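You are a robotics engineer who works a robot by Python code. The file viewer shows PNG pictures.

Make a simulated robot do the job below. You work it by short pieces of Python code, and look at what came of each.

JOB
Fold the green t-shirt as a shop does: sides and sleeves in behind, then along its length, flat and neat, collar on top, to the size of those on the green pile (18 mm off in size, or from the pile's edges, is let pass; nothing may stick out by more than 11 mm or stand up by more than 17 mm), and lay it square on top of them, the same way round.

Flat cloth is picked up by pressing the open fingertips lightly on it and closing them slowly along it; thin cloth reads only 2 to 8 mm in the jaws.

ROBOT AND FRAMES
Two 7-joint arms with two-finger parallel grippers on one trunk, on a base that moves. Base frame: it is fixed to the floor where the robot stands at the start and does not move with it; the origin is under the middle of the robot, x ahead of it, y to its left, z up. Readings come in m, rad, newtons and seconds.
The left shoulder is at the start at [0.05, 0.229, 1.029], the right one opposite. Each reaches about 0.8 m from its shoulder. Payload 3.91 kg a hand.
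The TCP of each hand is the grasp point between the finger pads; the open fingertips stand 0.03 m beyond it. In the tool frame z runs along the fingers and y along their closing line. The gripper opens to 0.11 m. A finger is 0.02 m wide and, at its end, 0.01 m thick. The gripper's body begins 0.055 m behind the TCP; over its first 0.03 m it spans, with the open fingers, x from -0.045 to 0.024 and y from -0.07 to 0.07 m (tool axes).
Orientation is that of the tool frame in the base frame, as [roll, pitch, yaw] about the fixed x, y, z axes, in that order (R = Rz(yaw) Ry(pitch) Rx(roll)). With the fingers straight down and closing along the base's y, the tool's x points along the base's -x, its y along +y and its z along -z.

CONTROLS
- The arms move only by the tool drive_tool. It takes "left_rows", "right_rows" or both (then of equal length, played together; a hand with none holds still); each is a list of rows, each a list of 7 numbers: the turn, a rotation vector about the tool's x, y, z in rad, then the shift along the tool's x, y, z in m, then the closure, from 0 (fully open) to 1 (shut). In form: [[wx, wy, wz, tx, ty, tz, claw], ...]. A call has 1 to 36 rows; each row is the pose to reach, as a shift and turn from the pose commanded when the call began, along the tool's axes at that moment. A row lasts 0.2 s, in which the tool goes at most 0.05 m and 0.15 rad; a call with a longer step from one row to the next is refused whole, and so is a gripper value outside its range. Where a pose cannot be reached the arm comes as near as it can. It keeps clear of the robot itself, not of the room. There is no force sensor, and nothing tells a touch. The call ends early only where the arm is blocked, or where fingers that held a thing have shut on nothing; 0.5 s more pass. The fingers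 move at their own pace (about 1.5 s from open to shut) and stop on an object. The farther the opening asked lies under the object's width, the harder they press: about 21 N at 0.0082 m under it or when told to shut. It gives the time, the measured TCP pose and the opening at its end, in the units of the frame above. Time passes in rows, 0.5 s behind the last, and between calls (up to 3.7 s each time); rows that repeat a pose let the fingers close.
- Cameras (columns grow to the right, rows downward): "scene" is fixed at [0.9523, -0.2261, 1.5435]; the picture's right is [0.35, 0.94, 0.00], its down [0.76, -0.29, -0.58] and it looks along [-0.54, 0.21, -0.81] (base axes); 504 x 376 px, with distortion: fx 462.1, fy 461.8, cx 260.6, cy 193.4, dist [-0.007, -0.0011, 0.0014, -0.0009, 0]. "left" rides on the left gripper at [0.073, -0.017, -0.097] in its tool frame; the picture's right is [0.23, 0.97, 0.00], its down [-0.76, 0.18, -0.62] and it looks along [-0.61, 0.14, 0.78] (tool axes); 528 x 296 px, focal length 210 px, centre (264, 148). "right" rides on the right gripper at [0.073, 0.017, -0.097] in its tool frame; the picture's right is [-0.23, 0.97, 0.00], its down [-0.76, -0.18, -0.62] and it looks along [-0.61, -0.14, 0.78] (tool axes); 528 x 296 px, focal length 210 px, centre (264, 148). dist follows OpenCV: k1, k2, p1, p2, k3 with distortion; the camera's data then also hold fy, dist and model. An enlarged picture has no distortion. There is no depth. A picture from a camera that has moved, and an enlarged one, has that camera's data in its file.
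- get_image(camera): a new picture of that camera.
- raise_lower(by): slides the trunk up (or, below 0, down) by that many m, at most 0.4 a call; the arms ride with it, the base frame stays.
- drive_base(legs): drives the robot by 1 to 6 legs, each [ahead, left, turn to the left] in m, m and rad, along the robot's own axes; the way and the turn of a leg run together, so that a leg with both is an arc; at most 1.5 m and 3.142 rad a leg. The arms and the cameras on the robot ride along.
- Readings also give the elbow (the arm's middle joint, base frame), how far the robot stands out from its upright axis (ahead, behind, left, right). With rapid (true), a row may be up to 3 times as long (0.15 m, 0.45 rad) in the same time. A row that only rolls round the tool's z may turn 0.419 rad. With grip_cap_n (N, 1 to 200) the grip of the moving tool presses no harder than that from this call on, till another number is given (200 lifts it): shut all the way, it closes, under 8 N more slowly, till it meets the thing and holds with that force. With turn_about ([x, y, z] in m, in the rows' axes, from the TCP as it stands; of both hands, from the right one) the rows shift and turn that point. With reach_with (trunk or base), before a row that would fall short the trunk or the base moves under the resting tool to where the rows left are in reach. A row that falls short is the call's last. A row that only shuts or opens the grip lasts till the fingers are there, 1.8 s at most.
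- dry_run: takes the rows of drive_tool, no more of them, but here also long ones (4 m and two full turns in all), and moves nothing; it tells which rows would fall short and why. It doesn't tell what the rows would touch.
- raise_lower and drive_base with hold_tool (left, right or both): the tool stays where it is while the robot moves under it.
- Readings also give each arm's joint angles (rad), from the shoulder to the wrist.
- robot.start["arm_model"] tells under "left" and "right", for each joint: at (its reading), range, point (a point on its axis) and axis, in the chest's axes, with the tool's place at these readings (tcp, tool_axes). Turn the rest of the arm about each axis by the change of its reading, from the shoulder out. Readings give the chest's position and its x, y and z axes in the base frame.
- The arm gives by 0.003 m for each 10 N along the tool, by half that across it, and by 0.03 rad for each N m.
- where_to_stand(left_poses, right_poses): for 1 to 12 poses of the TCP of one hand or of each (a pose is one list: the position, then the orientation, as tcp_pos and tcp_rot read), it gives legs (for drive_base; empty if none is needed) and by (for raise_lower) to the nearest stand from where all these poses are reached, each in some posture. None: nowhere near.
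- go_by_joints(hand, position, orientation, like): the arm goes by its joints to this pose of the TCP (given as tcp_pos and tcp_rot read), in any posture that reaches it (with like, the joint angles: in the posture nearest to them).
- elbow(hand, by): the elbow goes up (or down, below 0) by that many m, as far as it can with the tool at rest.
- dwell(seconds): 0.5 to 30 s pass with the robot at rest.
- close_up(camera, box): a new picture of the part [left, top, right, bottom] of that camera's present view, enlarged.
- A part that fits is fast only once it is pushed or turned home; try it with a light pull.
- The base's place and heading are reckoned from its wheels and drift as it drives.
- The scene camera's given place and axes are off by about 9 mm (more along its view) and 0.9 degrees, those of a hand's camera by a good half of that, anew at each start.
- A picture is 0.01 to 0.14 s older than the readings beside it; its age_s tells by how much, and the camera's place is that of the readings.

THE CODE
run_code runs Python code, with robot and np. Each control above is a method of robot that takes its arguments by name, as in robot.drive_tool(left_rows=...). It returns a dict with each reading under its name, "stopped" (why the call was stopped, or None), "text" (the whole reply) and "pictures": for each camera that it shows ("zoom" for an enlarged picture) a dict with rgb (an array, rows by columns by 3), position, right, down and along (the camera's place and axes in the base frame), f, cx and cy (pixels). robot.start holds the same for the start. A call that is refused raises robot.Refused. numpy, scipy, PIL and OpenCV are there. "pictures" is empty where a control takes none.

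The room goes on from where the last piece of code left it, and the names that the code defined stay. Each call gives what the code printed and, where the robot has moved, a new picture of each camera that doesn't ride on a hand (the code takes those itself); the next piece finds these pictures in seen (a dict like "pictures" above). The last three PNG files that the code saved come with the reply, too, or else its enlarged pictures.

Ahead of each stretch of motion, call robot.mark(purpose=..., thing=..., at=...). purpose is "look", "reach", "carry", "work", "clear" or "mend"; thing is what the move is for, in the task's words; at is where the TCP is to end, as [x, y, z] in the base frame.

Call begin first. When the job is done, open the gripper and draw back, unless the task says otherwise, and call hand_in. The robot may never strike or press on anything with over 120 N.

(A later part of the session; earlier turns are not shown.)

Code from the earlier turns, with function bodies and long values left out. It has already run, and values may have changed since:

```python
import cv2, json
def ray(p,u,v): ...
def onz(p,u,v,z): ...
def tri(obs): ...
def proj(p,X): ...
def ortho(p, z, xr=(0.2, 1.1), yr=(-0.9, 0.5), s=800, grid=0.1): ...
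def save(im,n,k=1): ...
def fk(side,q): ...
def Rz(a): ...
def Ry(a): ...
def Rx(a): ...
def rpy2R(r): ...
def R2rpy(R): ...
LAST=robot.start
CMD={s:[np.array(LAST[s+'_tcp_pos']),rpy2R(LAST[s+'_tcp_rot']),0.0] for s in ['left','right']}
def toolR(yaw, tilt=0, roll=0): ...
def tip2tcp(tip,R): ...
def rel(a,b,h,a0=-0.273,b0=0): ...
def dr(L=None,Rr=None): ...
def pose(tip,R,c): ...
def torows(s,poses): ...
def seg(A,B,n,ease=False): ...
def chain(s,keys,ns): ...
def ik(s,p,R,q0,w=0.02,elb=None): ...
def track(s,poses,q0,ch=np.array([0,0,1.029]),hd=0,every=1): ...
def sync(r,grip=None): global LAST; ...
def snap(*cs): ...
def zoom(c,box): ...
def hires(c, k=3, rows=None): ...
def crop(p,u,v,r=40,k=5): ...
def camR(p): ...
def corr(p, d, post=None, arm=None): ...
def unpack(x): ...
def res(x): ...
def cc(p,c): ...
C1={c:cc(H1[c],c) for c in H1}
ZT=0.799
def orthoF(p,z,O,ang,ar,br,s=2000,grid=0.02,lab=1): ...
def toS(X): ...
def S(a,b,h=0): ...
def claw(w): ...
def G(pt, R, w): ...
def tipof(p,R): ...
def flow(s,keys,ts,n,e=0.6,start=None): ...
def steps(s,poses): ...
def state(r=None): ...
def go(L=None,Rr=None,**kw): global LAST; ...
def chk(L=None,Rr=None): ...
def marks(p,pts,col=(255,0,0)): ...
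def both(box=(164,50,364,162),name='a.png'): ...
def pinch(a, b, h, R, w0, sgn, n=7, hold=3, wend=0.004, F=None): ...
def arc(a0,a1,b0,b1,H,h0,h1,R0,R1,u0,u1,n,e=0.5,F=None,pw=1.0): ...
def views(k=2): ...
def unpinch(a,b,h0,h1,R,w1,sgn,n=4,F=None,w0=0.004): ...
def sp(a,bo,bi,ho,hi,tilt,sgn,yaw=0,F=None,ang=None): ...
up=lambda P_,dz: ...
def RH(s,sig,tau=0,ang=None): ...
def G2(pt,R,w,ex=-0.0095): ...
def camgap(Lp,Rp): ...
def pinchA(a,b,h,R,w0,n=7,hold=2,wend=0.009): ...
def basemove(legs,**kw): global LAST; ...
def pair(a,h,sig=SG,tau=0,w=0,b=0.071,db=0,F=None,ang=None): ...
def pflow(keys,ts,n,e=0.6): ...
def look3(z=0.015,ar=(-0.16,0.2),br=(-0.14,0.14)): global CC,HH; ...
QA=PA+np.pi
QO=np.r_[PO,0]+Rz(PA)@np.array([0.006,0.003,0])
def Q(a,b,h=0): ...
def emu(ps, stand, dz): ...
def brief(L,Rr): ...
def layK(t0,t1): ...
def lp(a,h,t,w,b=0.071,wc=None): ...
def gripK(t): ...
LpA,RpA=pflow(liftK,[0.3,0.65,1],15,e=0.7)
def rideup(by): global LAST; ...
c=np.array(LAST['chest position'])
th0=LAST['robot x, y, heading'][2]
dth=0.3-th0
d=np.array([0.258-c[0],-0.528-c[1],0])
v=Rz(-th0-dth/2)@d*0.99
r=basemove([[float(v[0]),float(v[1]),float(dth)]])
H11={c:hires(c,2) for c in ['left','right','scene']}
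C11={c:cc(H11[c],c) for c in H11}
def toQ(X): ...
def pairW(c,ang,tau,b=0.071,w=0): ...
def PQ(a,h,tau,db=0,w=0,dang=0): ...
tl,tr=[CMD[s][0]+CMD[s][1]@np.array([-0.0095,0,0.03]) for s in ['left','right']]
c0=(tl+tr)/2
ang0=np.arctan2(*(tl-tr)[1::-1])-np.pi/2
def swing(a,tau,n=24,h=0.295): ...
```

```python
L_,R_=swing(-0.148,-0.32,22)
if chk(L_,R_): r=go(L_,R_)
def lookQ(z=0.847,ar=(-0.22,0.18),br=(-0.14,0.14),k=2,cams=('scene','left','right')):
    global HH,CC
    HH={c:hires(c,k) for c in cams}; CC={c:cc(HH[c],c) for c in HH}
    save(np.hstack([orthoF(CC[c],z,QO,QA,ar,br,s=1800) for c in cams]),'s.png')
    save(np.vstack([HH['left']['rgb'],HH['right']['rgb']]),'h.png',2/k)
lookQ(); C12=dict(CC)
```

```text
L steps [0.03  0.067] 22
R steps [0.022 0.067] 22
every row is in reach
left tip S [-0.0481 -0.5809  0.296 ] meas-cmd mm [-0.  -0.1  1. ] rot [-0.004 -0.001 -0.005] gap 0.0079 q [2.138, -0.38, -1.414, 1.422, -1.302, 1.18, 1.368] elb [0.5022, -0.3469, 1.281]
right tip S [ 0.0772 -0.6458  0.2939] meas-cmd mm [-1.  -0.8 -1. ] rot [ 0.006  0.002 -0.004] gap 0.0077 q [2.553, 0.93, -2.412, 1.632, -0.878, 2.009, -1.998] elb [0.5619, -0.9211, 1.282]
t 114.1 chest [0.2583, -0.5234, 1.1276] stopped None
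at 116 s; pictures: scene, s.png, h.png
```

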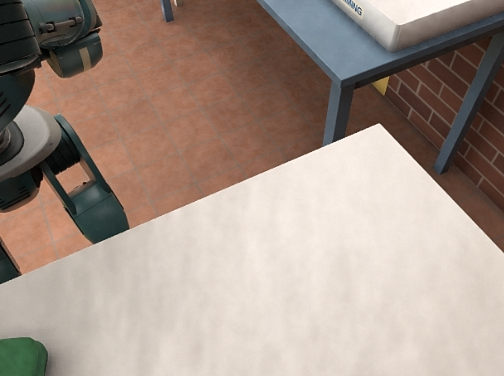

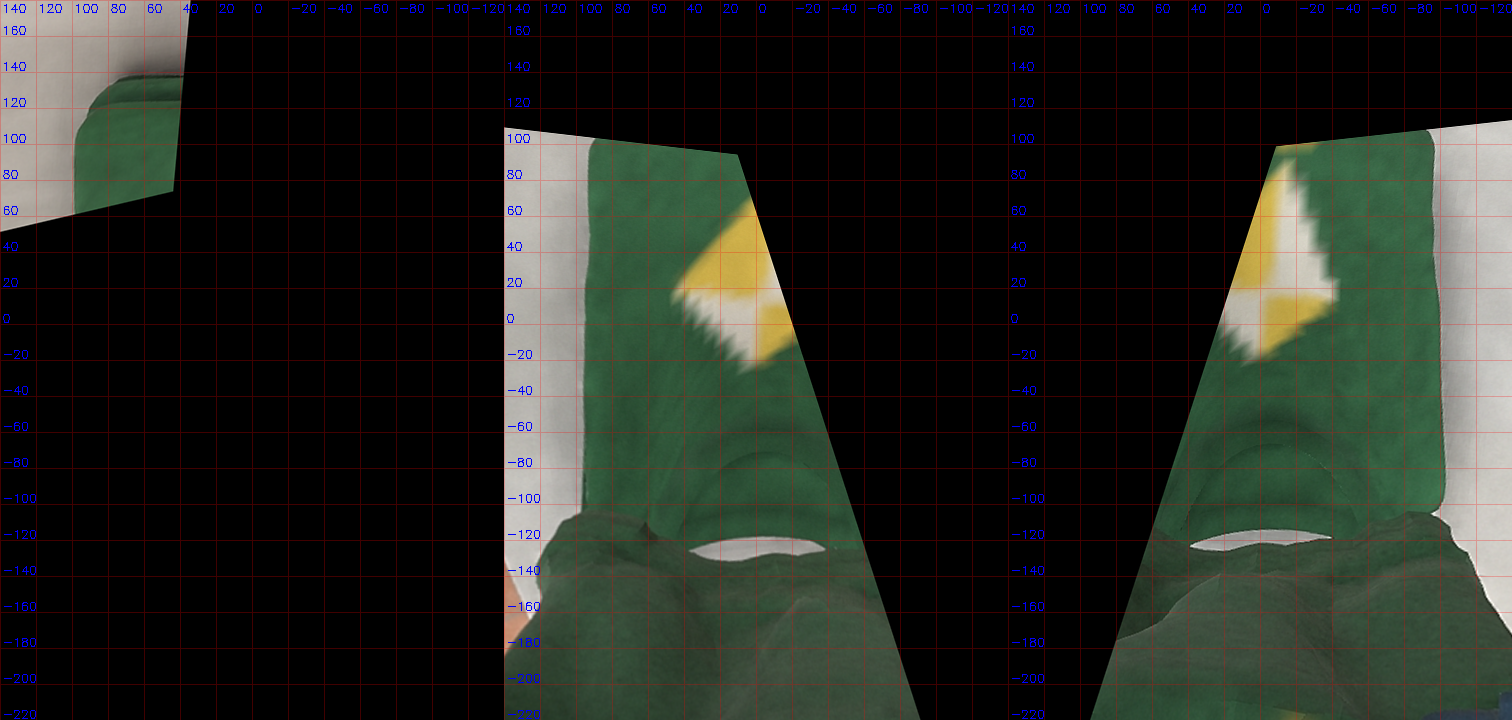

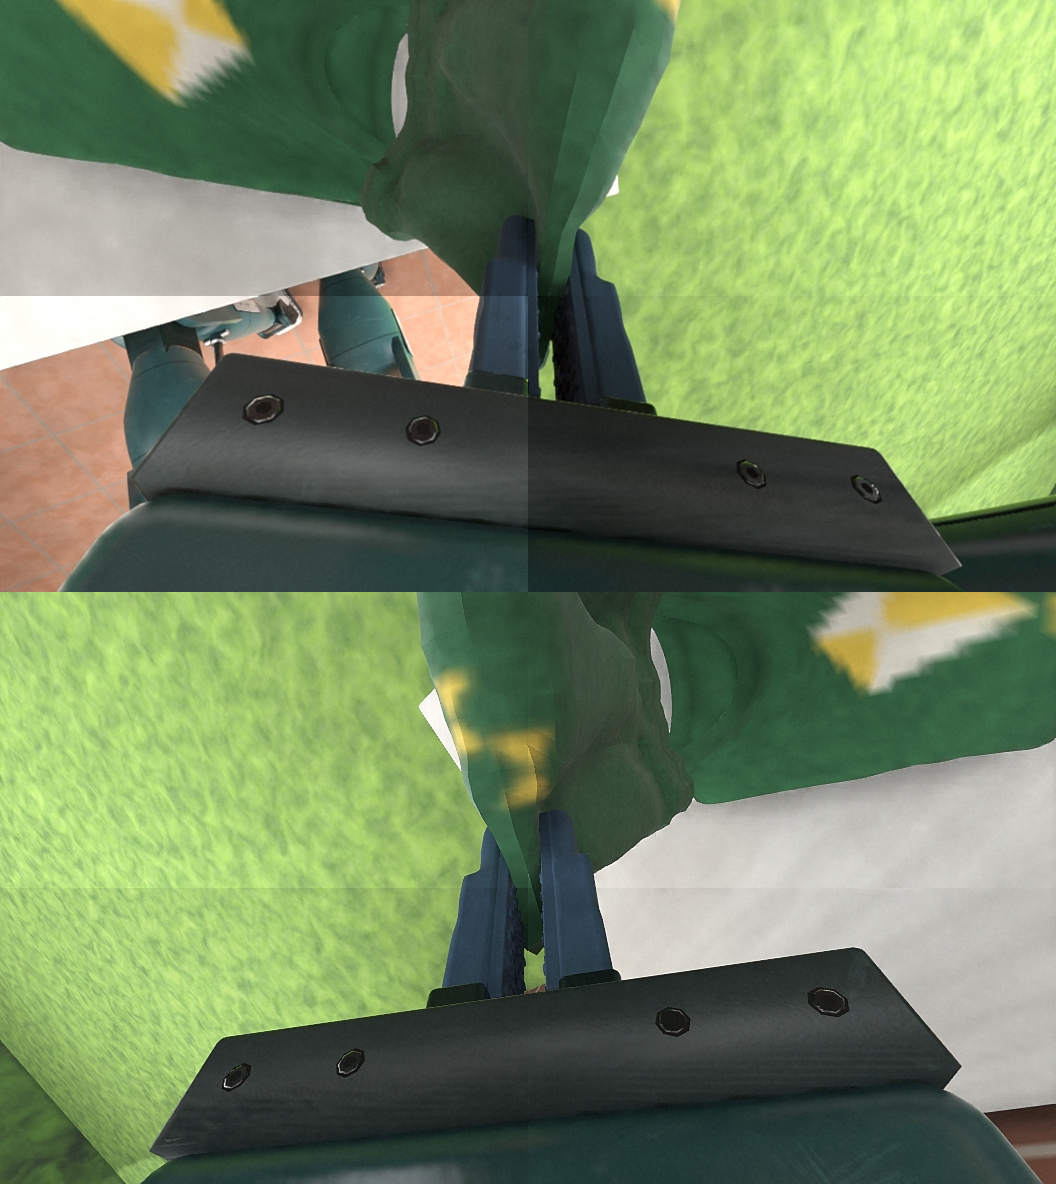

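```python
DQ=-0.0025
K=[PQ(-0.163,0.272,-0.41,DQ),PQ(-0.160,0.228,-0.45,DQ),PQ(-0.10,0.218,-0.46,DQ),PQ(-0.03,0.187,-0.5,DQ),PQ(0.03,0.128,-0.55,DQ),PQ(0.058,0.085,-0.58,DQ),PQ(0.075,0.068,-0.58,DQ)]
Lp,Rp=pflow(K,[0.10,0.22,0.39,0.58,0.78,0.91,1],30,e=0.4)
print([toQ(p+R@np.array([-0.0095,0,0.03])).round(3)[[0,2]] for p,R,c in Lp])
ok=chk(Lp,Rp)
```

```text
[array([-0.152,  0.291]), array([-0.156,  0.286]), array([-0.16,  0.28]), array([-0.163,  0.272]), array([-0.165,  0.261]), array([-0.166,  0.248]), array([-0.164,  0.235]), array([-0.158,  0.226]), array([-0.148,  0.22 ]), array([-0.135,  0.218]), array([-0.12 ,  0.218]), array([-0.104,  0.218]), array([-0.088,  0.216]), array([-0.072,  0.211]), array([-0.058,  0.205]), array([-0.044,  0.196]), array([-0.03 ,  0.187]), array([-0.017,  0.177]), array([-0.005,  0.166]), array([0.007, 0.155]), array([0.018, 0.144]), array([0.027, 0.132]), array([0.036, 0.119]), array([0.043, 0.107]), array([0.05 , 0.096]), array([0.056, 0.087]), array([0.062, 0.081]), array([0.067, 0.075]), array([0.071, 0.071]), array([0.075, 0.068])]
L steps [0.017 0.024] 30
R steps [0.017 0.024] 30
every row is in reach
at 117 s; pictures: scene
```

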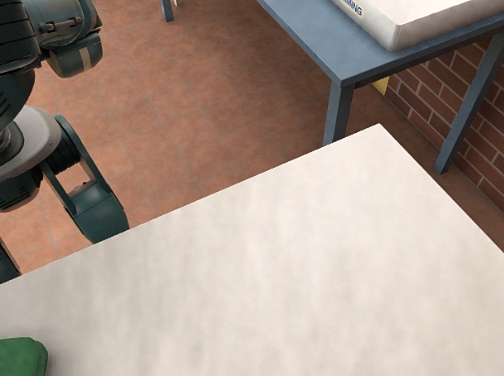

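```python
r=go(Lp[:19],Rp[:19]); lookQ(z=0.855,cams=('left','right'))
```

```text
left tip S [ 0.0195 -0.4549  0.1664] meas-cmd mm [ 0.2 -0.6 -0.1] rot [-0.006 -0.002 -0.006] gap 0.0079 q [1.808, 0.12, -1.716, 1.894, -1.555, 0.787, 1.33] elb [0.5211, -0.1831, 1.1969]
right tip S [ 0.1448 -0.5187  0.1658] meas-cmd mm [-1.1 -0.3 -0.5] rot [0.007 0.    0.   ] gap 0.0077 q [2.044, 0.459, -2.316, 1.354, -0.845, 1.796, -1.854] elb [0.6591, -0.768, 1.2452]
t 121.0 chest [0.2582, -0.5234, 1.1271] stopped None
at 121 s; pictures: scene, s.png, h.png
```

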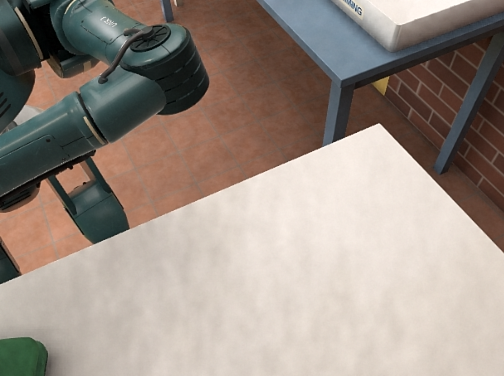

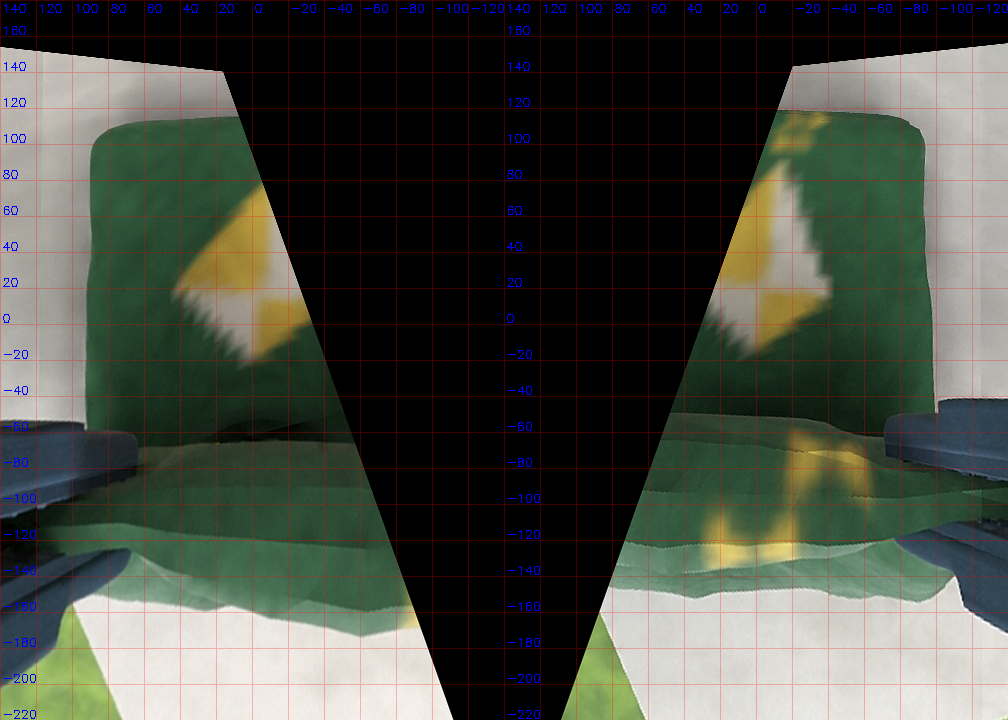

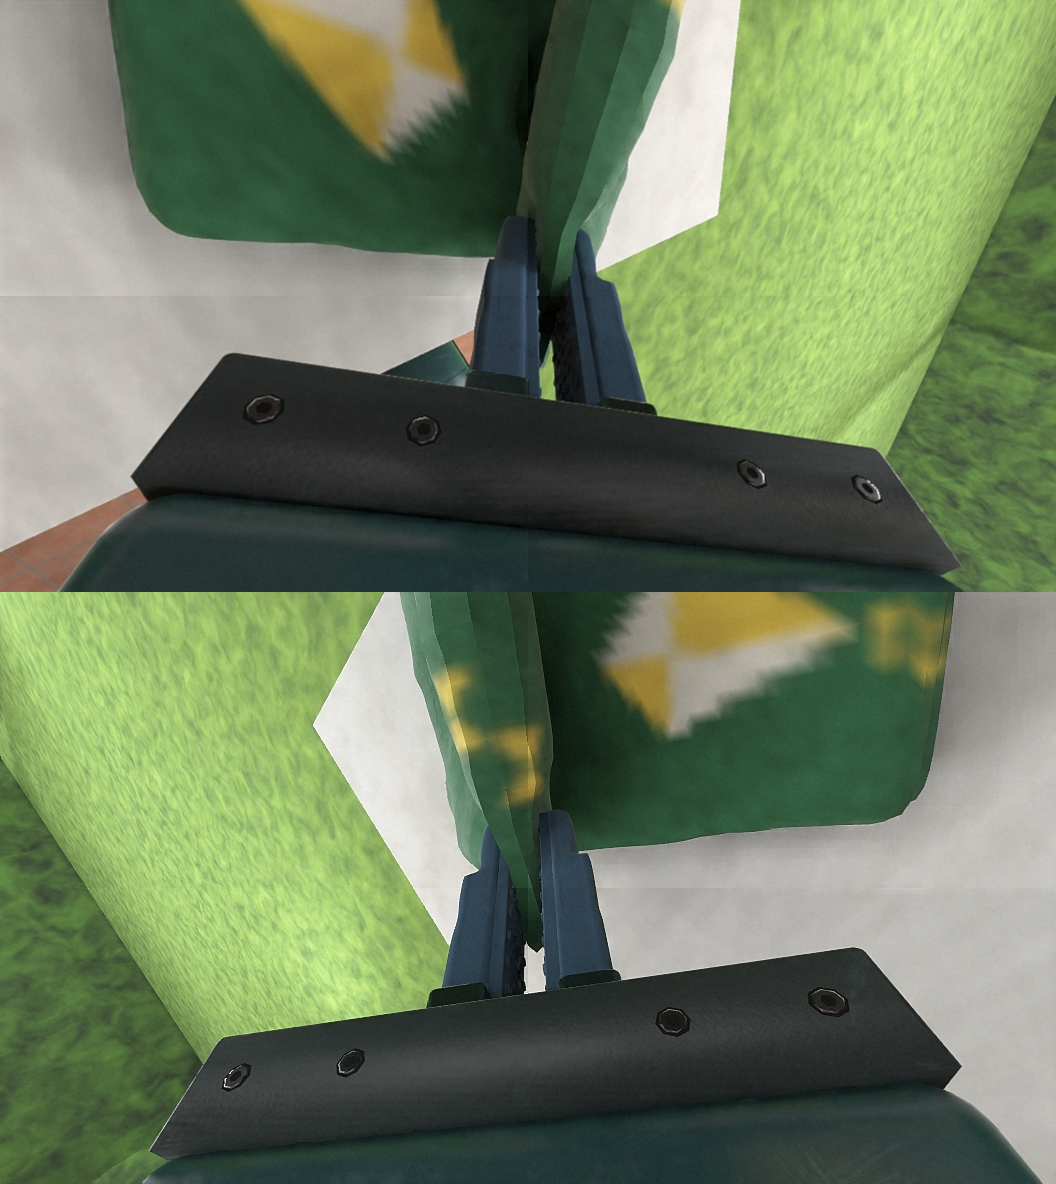

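```python
C13=dict(CC)
rest_L=flow('left',[Lp[23],Lp[26],Lp[-1]],[0.5,0.8,1],12,e=0.6); rest_R=flow('right',[Rp[23],Rp[26],Rp[-1]],[0.5,0.8,1],12,e=0.6)
if chk(rest_L,rest_R): r=go(rest_L,rest_R)
lookQ(z=0.865)
```

```text
L steps [0.015 0.01 ] 12
R steps [0.015 0.01 ] 12
every row is in reach
left tip S [ 0.056  -0.3846  0.0682] meas-cmd mm [ 0.5 -1.1  0.1] rot [-0.004 -0.002 -0.003] gap 0.0079 q [1.599, 0.337, -1.876, 1.894, -1.637, 0.611, 1.082] elb [0.498, -0.12, 1.129]
right tip S [ 0.1811 -0.448   0.0678] meas-cmd mm [-1.  -0.2 -0.2] rot [-0.     0.003 -0.002] gap 0.0077 q [1.71, 0.15, -2.292, 0.908, -0.874, 1.799, -1.892] elb [0.6771, -0.6649, 1.1571]
t 124.1 chest [0.2582, -0.5233, 1.1273] stopped None
at 124 s; pictures: scene, s.png, h.png
```

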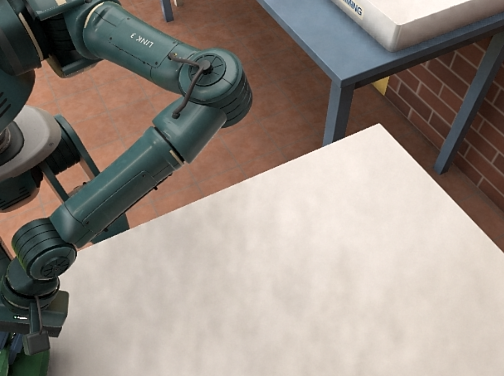

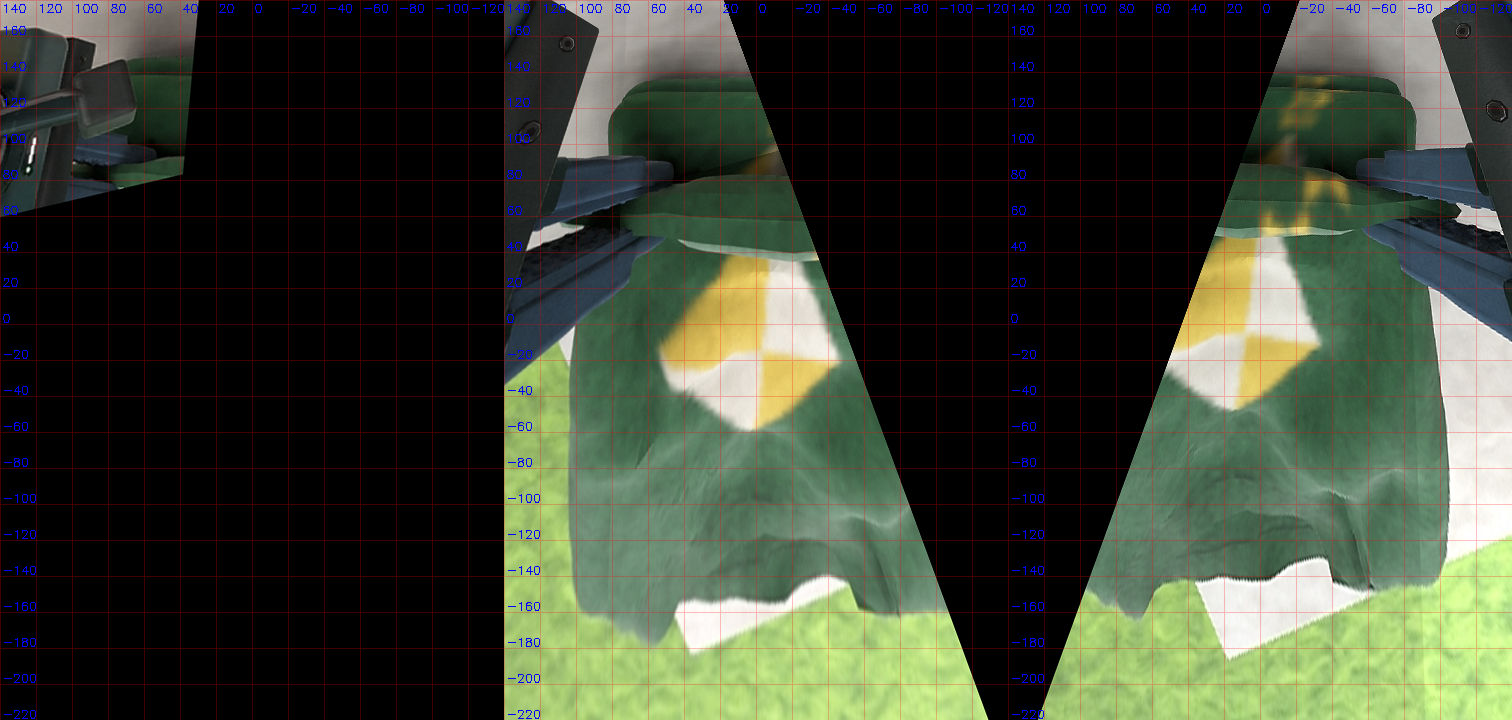

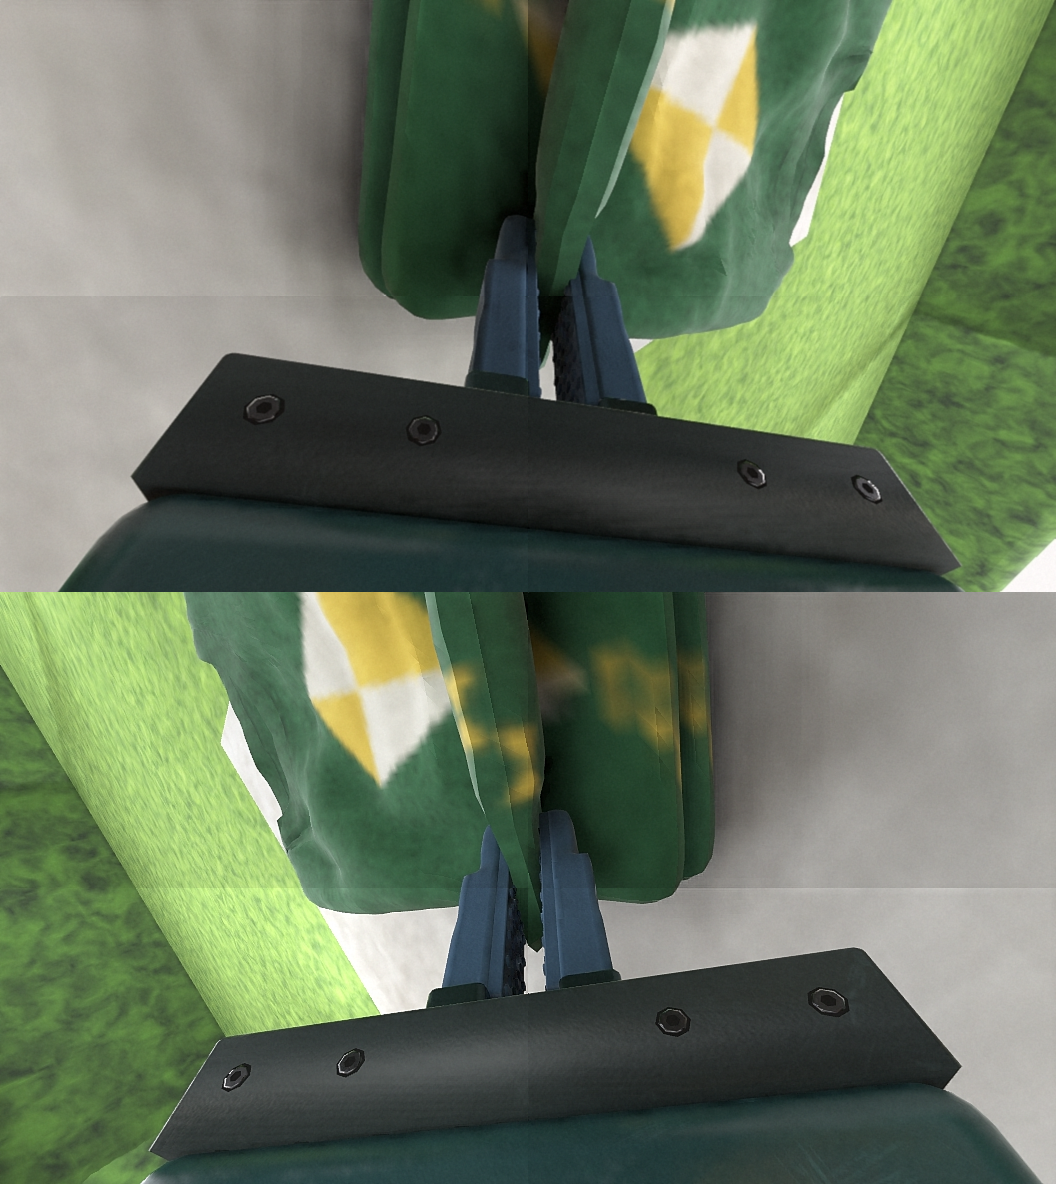

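```python
Lp,Rp=pflow([PQ(0.087,0.064,-0.58,DQ)],[1],4,e=1)
if chk(Lp,Rp): r=go(Lp,Rp)
def byL(a,h,t,w): return PQ(a-w/2*np.cos(t),h+w/2*np.sin(-t),t,DQ,w=w)
K=[byL(0.099,0.0615,-0.56,0.02),byL(0.118,0.0615,-0.50,0.04),byL(0.138,0.066,-0.40,0.06),PQ(0.10,0.115,-0.25,DQ,w=0.07),PQ(0.07,0.15,-0.1,DQ,w=0.07)]
Lp,Rp=pflow(K,[0.17,0.34,0.52,0.8,1],14,e=0.3)
for p,R,c in Lp:
    w=(1-c)*0.11; print(toQ(p+R@np.array([-0.0095,w/2,0.03])).round(3)[[0,2]],toQ(p+R@np.array([-0.0095,-w/2,0.03])).round(3)[[0,2]],round(w,3))
robot.mark(purpose='clear',thing='let go of the green t-shirt on the pile',at=list(map(float,Lp[-1][0])))
if chk(Lp,Rp): r=go(Lp,Rp)
lookQ(z=0.868,ar=(-0.18,0.18))
```

```text
L steps [0.004 0.   ] 4
R steps [0.004 0.   ] 4
every row is in reach
left tip S [ 0.0611 -0.3739  0.0644] meas-cmd mm [ 0.1 -1.1  0.3] rot [-0.004 -0.002 -0.003] gap 0.0079 q [1.588, 0.368, -1.88, 1.89, -1.614, 0.609, 1.03] elb [0.4931, -0.1121, 1.1259]
right tip S [ 0.1875 -0.4377  0.0637] meas-cmd mm [ 0.  -0.4 -0.3] rot [ 0.001  0.003 -0.002] gap 0.0077 q [1.676, 0.103, -2.286, 0.815, -0.876, 1.824, -1.915] elb [0.675, -0.651, 1.1471]
t 125.3 chest [0.2583, -0.5234, 1.1273] stopped None
[0.085 0.066] [0.09  0.063] 0.006
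[0.083 0.069] [0.095 0.062] 0.014
[0.082 0.073] [0.1   0.061] 0.022
[0.082 0.077] [0.108 0.061] 0.031
[0.083 0.081] [0.118 0.061] 0.04
[0.084 0.084] [0.127 0.062] 0.049
[0.083 0.088] [0.136 0.065] 0.058
[0.082 0.094] [0.14  0.072] 0.062
[0.079 0.104] [0.141 0.083] 0.065
[0.073 0.115] [0.138 0.096] 0.068
[0.064 0.126] [0.132 0.109] 0.07
[0.055 0.136] [0.123 0.123] 0.07
[0.045 0.145] [0.114 0.135] 0.07
[0.035 0.153] [0.105 0.147] 0.07
L steps [0.016 0.05 ] 14
R steps [0.016 0.05 ] 14
every row is in reach
left tip S [ 0.0533 -0.3891  0.1501] meas-cmd mm [ 0.1 -1.3  0.1] rot [-0.003  0.002 -0.002] gap 0.0708 q [1.962, 0.072, -1.808, 1.883, -1.562, 1.045, 1.278] elb [0.513, -0.201, 1.2419]
right tip S [ 0.1793 -0.4532  0.1499] meas-cmd mm [-0.3 -0.9 -0.1] rot [0.001 0.004 0.001] gap 0.0703 q [1.984, 0.543, -2.155, 1.375, -0.838, 1.518, -1.922] elb [0.6619, -0.7901, 1.228]
t 128.6 chest [0.2584, -0.5231, 1.1277] stopped None
at 129 s; pictures: scene, s.png, h.png
```

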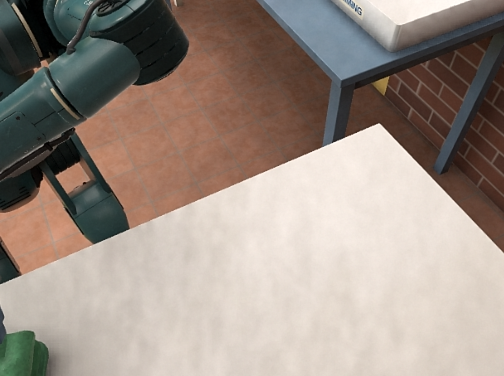

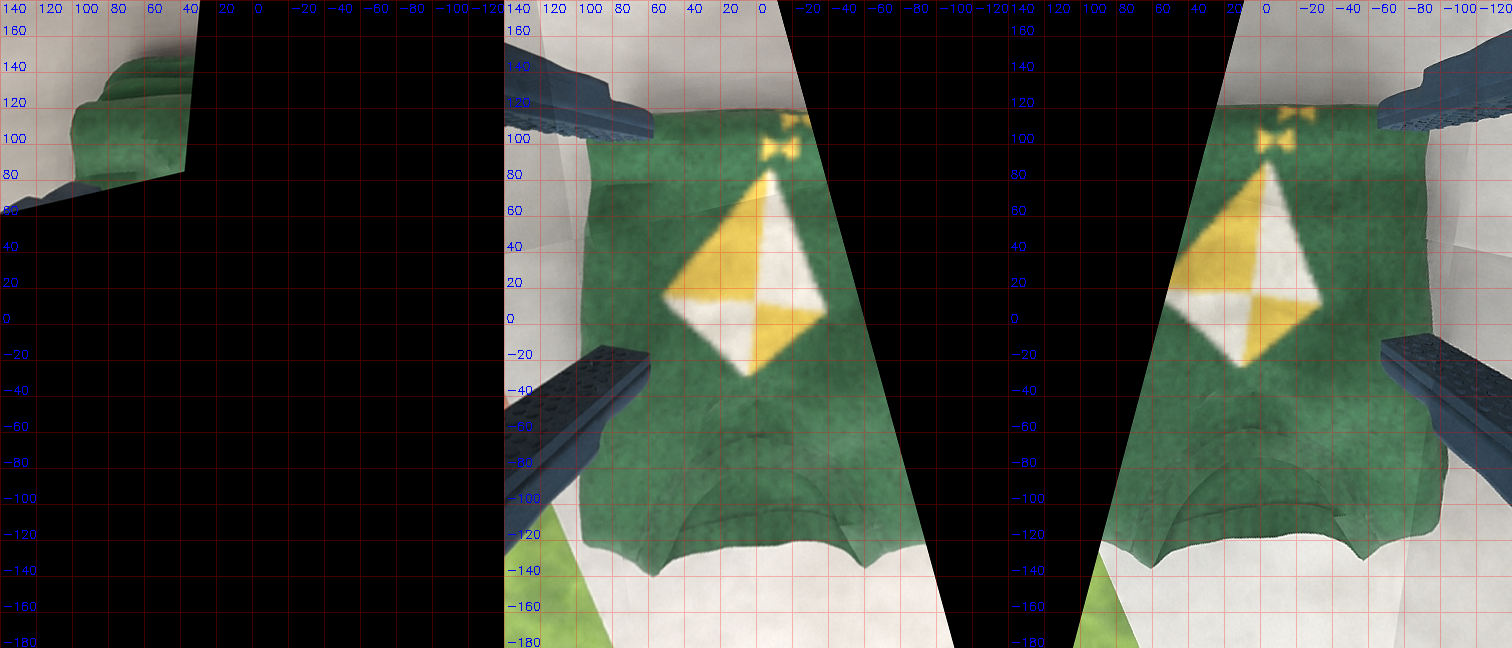

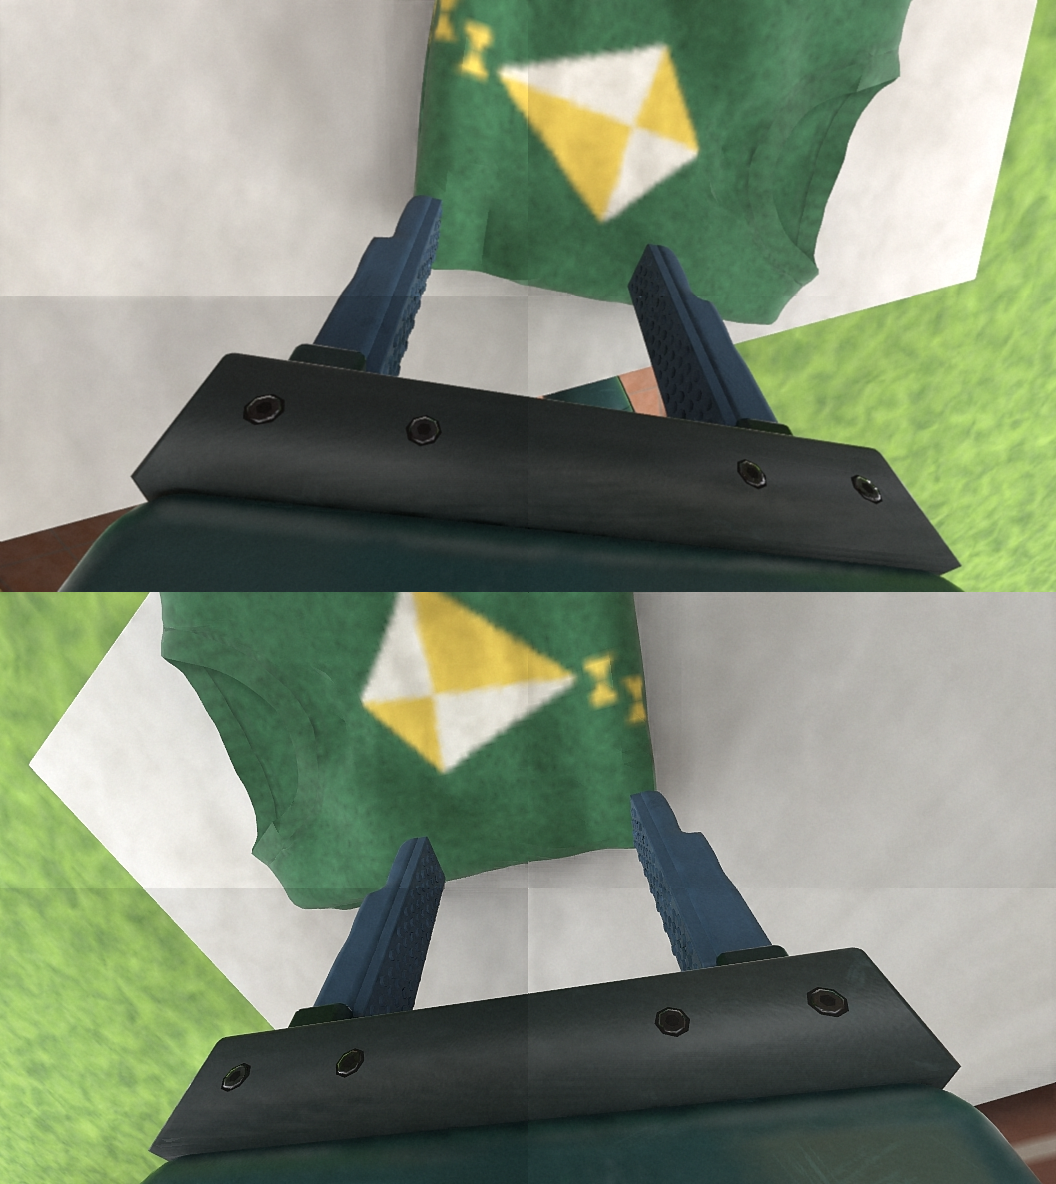

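```python
H14={c:hires(c,3) for c in ['left','right']}; C14={c:cc(H14[c],c) for c in H14}
Zs=zoom('scene',[0,316,80,376]); save(Zs['rgb'],'a.png',2)
save(np.hstack([orthoF(C14[c],0.875,QO,QA,(-0.16,0.14),(-0.12,0.12),s=3000,grid=0.02) for c in C14]),'s.png')
for c in C14: print(c,toQ(C14[c]['position']))
```

```text
left [0.1056 0.0283 0.2929]
right [ 0.1014 -0.0339  0.2983]
at 129 s; pictures: a.png, s.png
```

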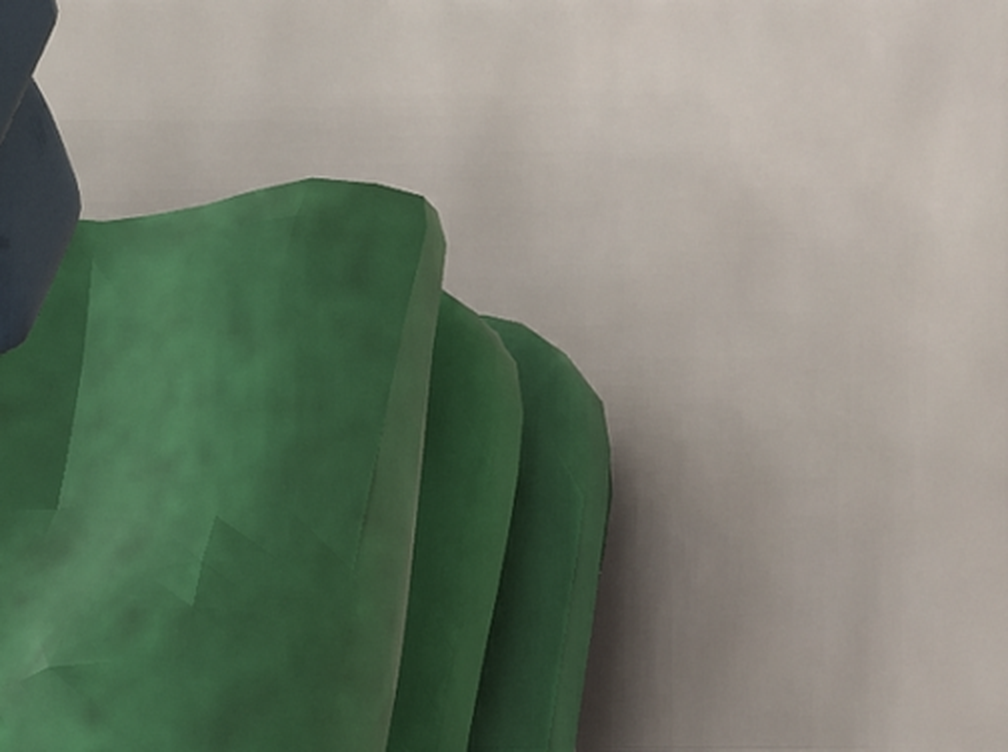

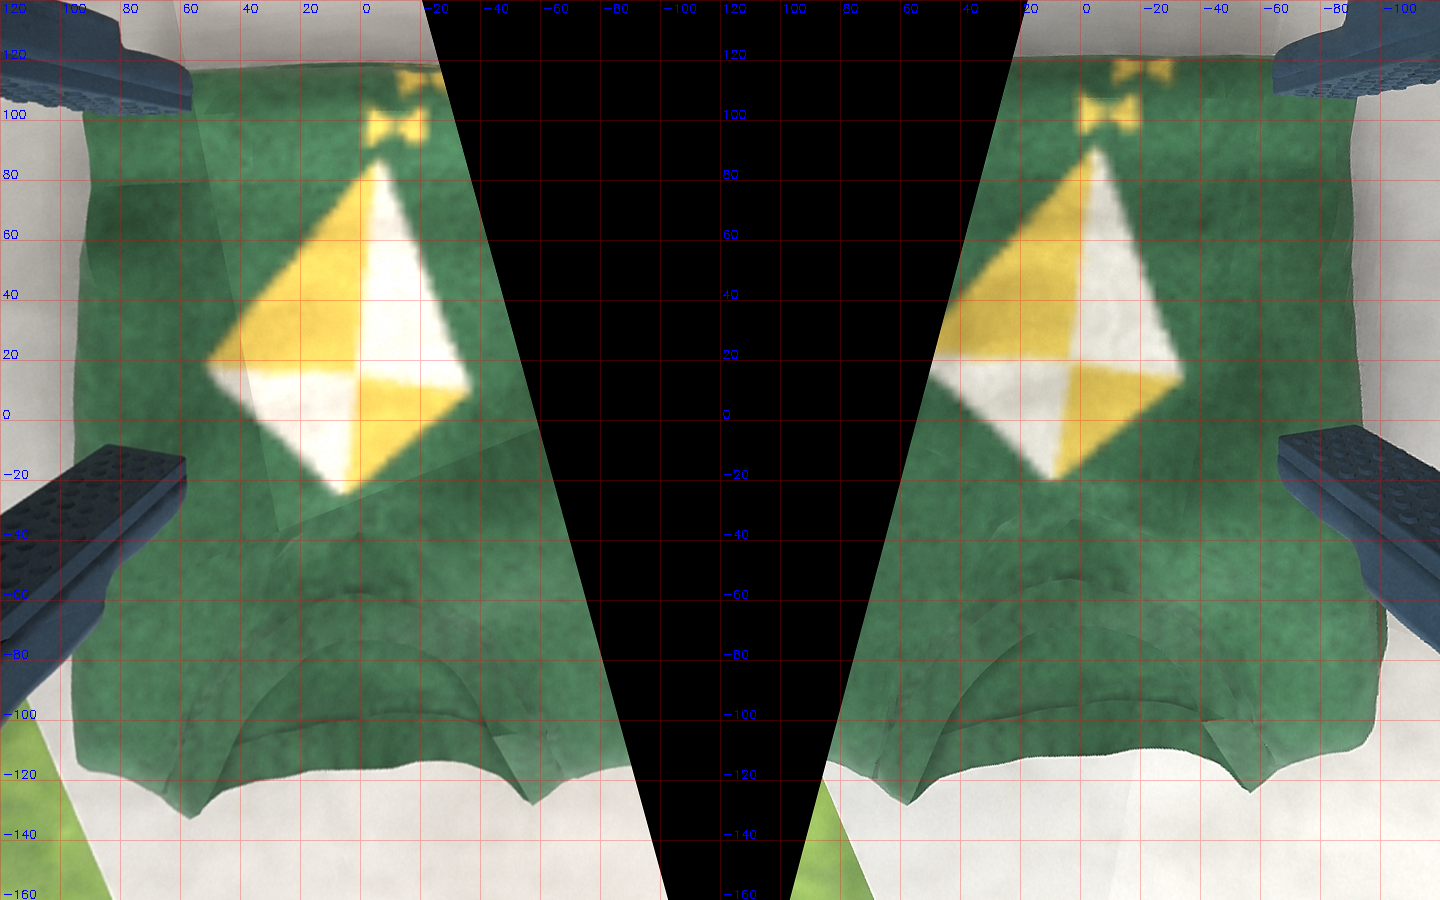

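```python
Lp,Rp=pflow([PQ(-0.05,0.15,-0.1,DQ,w=0.05)],[1],9,e=1)
robot.mark(purpose='reach',thing='shoulders of the folded green t-shirt, to pat it flat',at=list(map(float,Lp[-1][0])))
if chk(Lp,Rp): r=go(Lp,Rp)
H15={c:hires(c,3) for c in ['left','right']}; C15={c:cc(H15[c],c) for c in H15}
save(np.hstack([orthoF(C15[c],0.875,QO,QA,(-0.16,0.14),(-0.12,0.12),s=3000,grid=0.02) for c in C15]),'s.png')
from scipy.ndimage import gaussian_filter, median_filter
def sweep(A,B,zs=np.arange(0.84,0.905,0.001),ar=(-0.15,0.14),br=(-0.115,0.115),s=1000,win=5):
    sc=[]
    for z in zs:
        I=[]
        for p in (A,B):
            im=orthoF(p,z,QO,QA,ar,br,s=s,grid=0).astype(float)
            ok=((im[...,1]>im[...,2]*1.12)&(im[...,1]>25))|((im[...,0]>150)&(im[...,2]<150))
            g=np.log(im[...,1]+5); g=gaussian_filter(g,0.7)-gaussian_filter(g,2.5); g=np.tanh(g/0.03)
            ok=gaussian_filter(ok.astype(float),1.5)>0.97; I.append((g*ok,ok))
        m=(I[0][1]&I[1][1]).astype(float); a,b=I[0][0]*m,I[1][0]*m
        n=gaussian_filter(a*b,win)/np.sqrt(gaussian_filter(a*a,win)*gaussian_filter(b*b,win)+1e-6)
        sc.append(n*(gaussian_filter(m,win)>0.35))
    sc=np.array(sc); return zs[sc.argmax(0)],sc.max(0)
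def showmap(maps,name='m.png',thr=0.45,ar=(-0.15,0.14),br=(-0.115,0.115)):
    o=[]
    for Z,q in maps:
        im=cv2.applyColorMap(np.clip((Z-0.85)/0.045*255,0,255).astype(np.uint8),cv2.COLORMAP_TURBO)[...,::-1].copy(); im[q<thr]=0
        im=cv2.resize(im,None,fx=3,fy=3,interpolation=cv2.INTER_NEAREST)
        for i in range(10,Z.shape[0],20):
            for j in range(15,Z.shape[1],20):
                if q[i,j]>thr: cv2.putText(im,'%d'%round((Z[i,j]-0.846)*1000),(3*j-9,3*i+5),0,0.5,(0,0,0),2)
            cv2.putText(im,'%d'%round(ar[1]*1000-i),(0,3*i+5),0,0.35,(255,255,255),1)
        o.append(im)
    save(np.hstack(o),name)
M1=[sweep(C14[c],C15[c]) for c in ['left','right']]; showmap(M1)
```

```text
L steps [0.02 0.  ] 9
R steps [0.02 0.  ] 9
every row is in reach
left tip S [-0.0017 -0.4958  0.1506] meas-cmd mm [-0.4 -1.1  0.6] rot [-0.004 -0.003 -0.001] gap 0.0497 q [1.99, -0.281, -1.738, 1.691, -1.541, 1.086, 1.454] elb [0.5261, -0.31, 1.2439]
right tip S [ 0.1246 -0.5597  0.1496] meas-cmd mm [-0.6 -0.7 -0.4] rot [ 0.006 -0.003  0.001] gap 0.0494 q [2.07, 0.932, -2.164, 1.684, -1.004, 1.576, -1.936] elb [0.617, -0.9019, 1.2131]
t 130.9 chest [0.2583, -0.5234, 1.1281] stopped None
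at 131 s; pictures: scene, s.png, m.png
```

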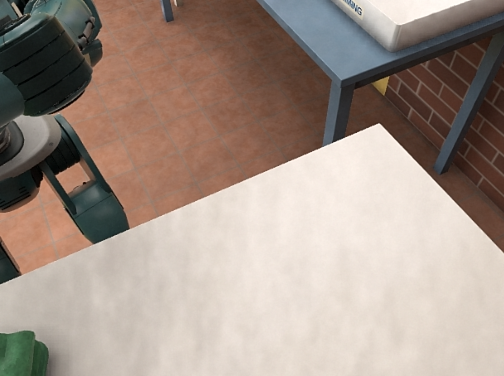

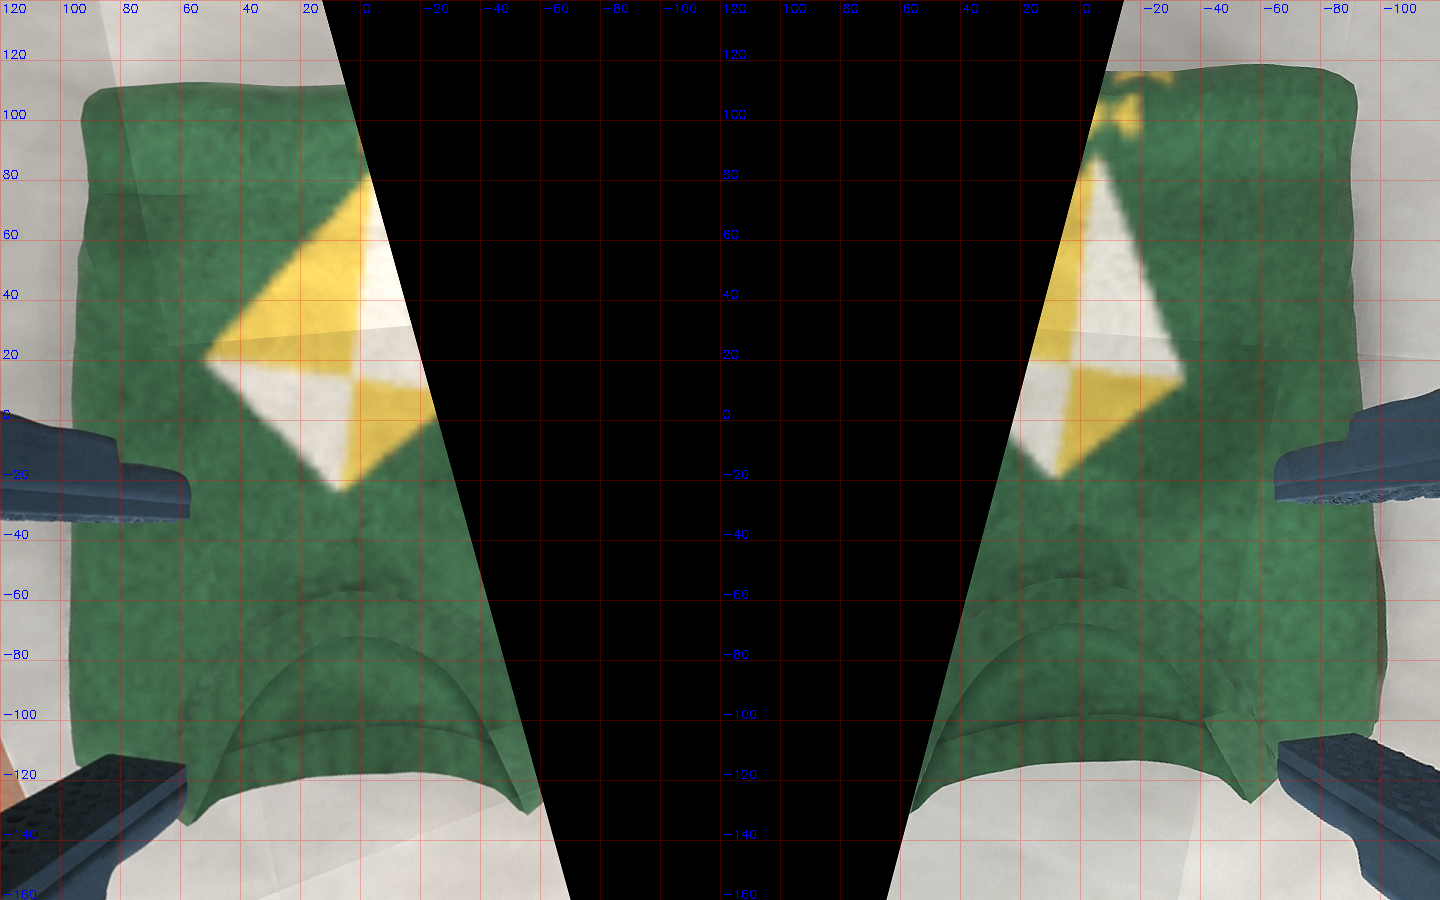

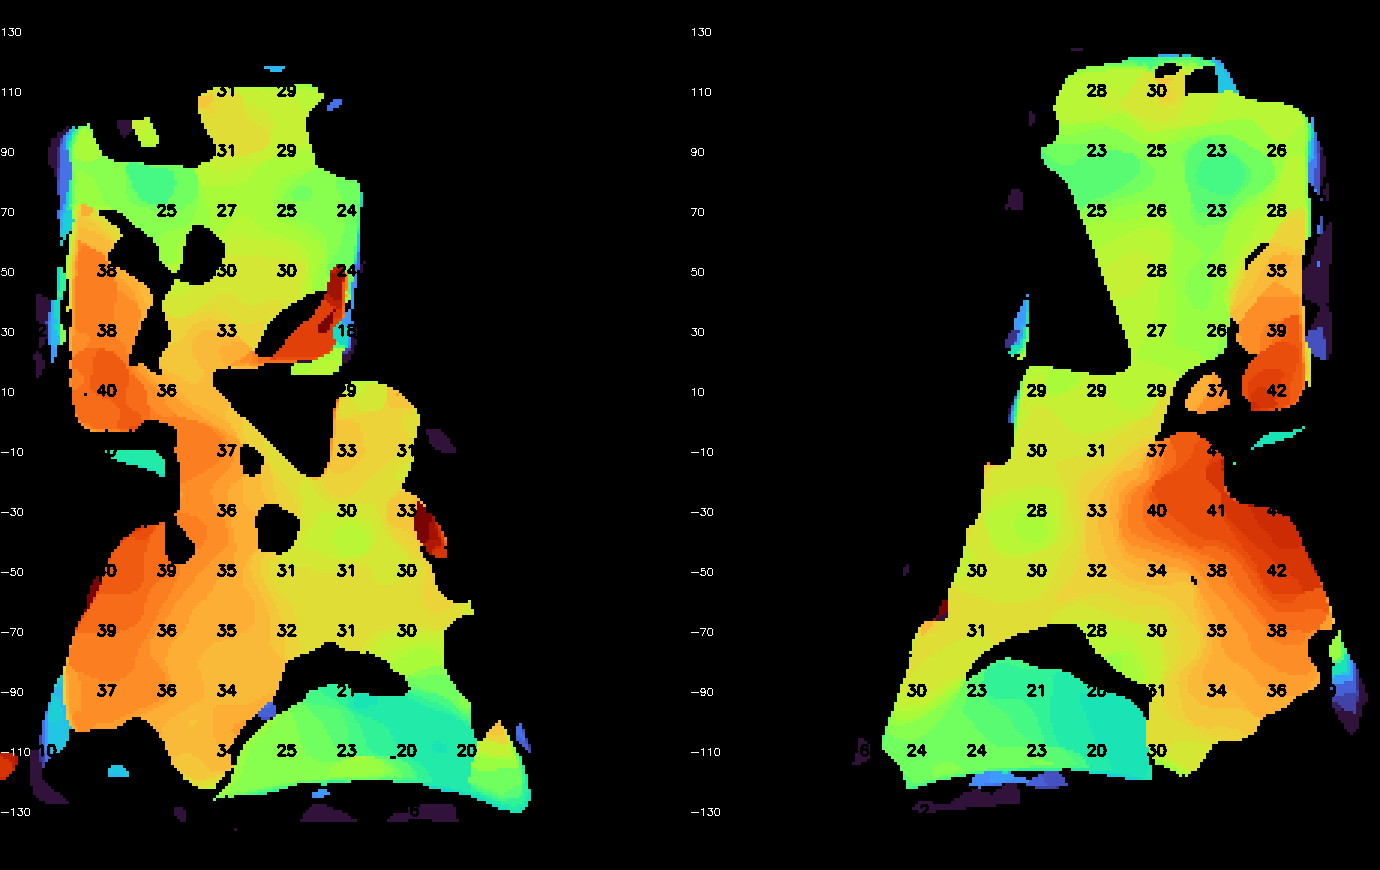

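```python
SP=np.radians(13)
def PP(a,h,w=0.05,b=0.0865,db=-0.001,sig=SP,tau=0): return pair(a,h,sig=sig,tau=tau,w=w,b=b,db=db,F=Q,ang=QA)
Lp,Rp=pflow([PP(-0.05,0.10),PP(-0.05,0.060)],[0.45,1],11,e=0.8)
print(camgap(Lp,Rp))
robot.mark(purpose='work',thing='pat the folded green t-shirt flat on the pile',at=list(map(float,Lp[-1][0])))
if chk(Lp,Rp): r=go(Lp,Rp)
s=views()
```

```text
0.05740231738551078
L steps [0.013 0.042] 11
R steps [0.013 0.042] 11
every row is in reach
left tip S [-0.0171 -0.4884  0.0607] meas-cmd mm [-0.5 -1.4  0.7] rot [-0.006  0.002 -0.003] gap 0.0497 q [1.805, -0.398, -1.873, 1.595, -1.59, 1.131, 1.429] elb [0.5389, -0.3399, 1.1861]
right tip S [ 0.137  -0.5664  0.0597] meas-cmd mm [-0.6 -0.9 -0.3] rot [ 0.003 -0.003 -0.002] gap 0.0494 q [1.88, 1.011, -2.147, 1.761, -1.239, 1.307, -1.939] elb [0.616, -0.918, 1.172]
t 133.4 chest [0.2583, -0.5234, 1.1277] stopped None
at 134 s; pictures: scene, h.png
```

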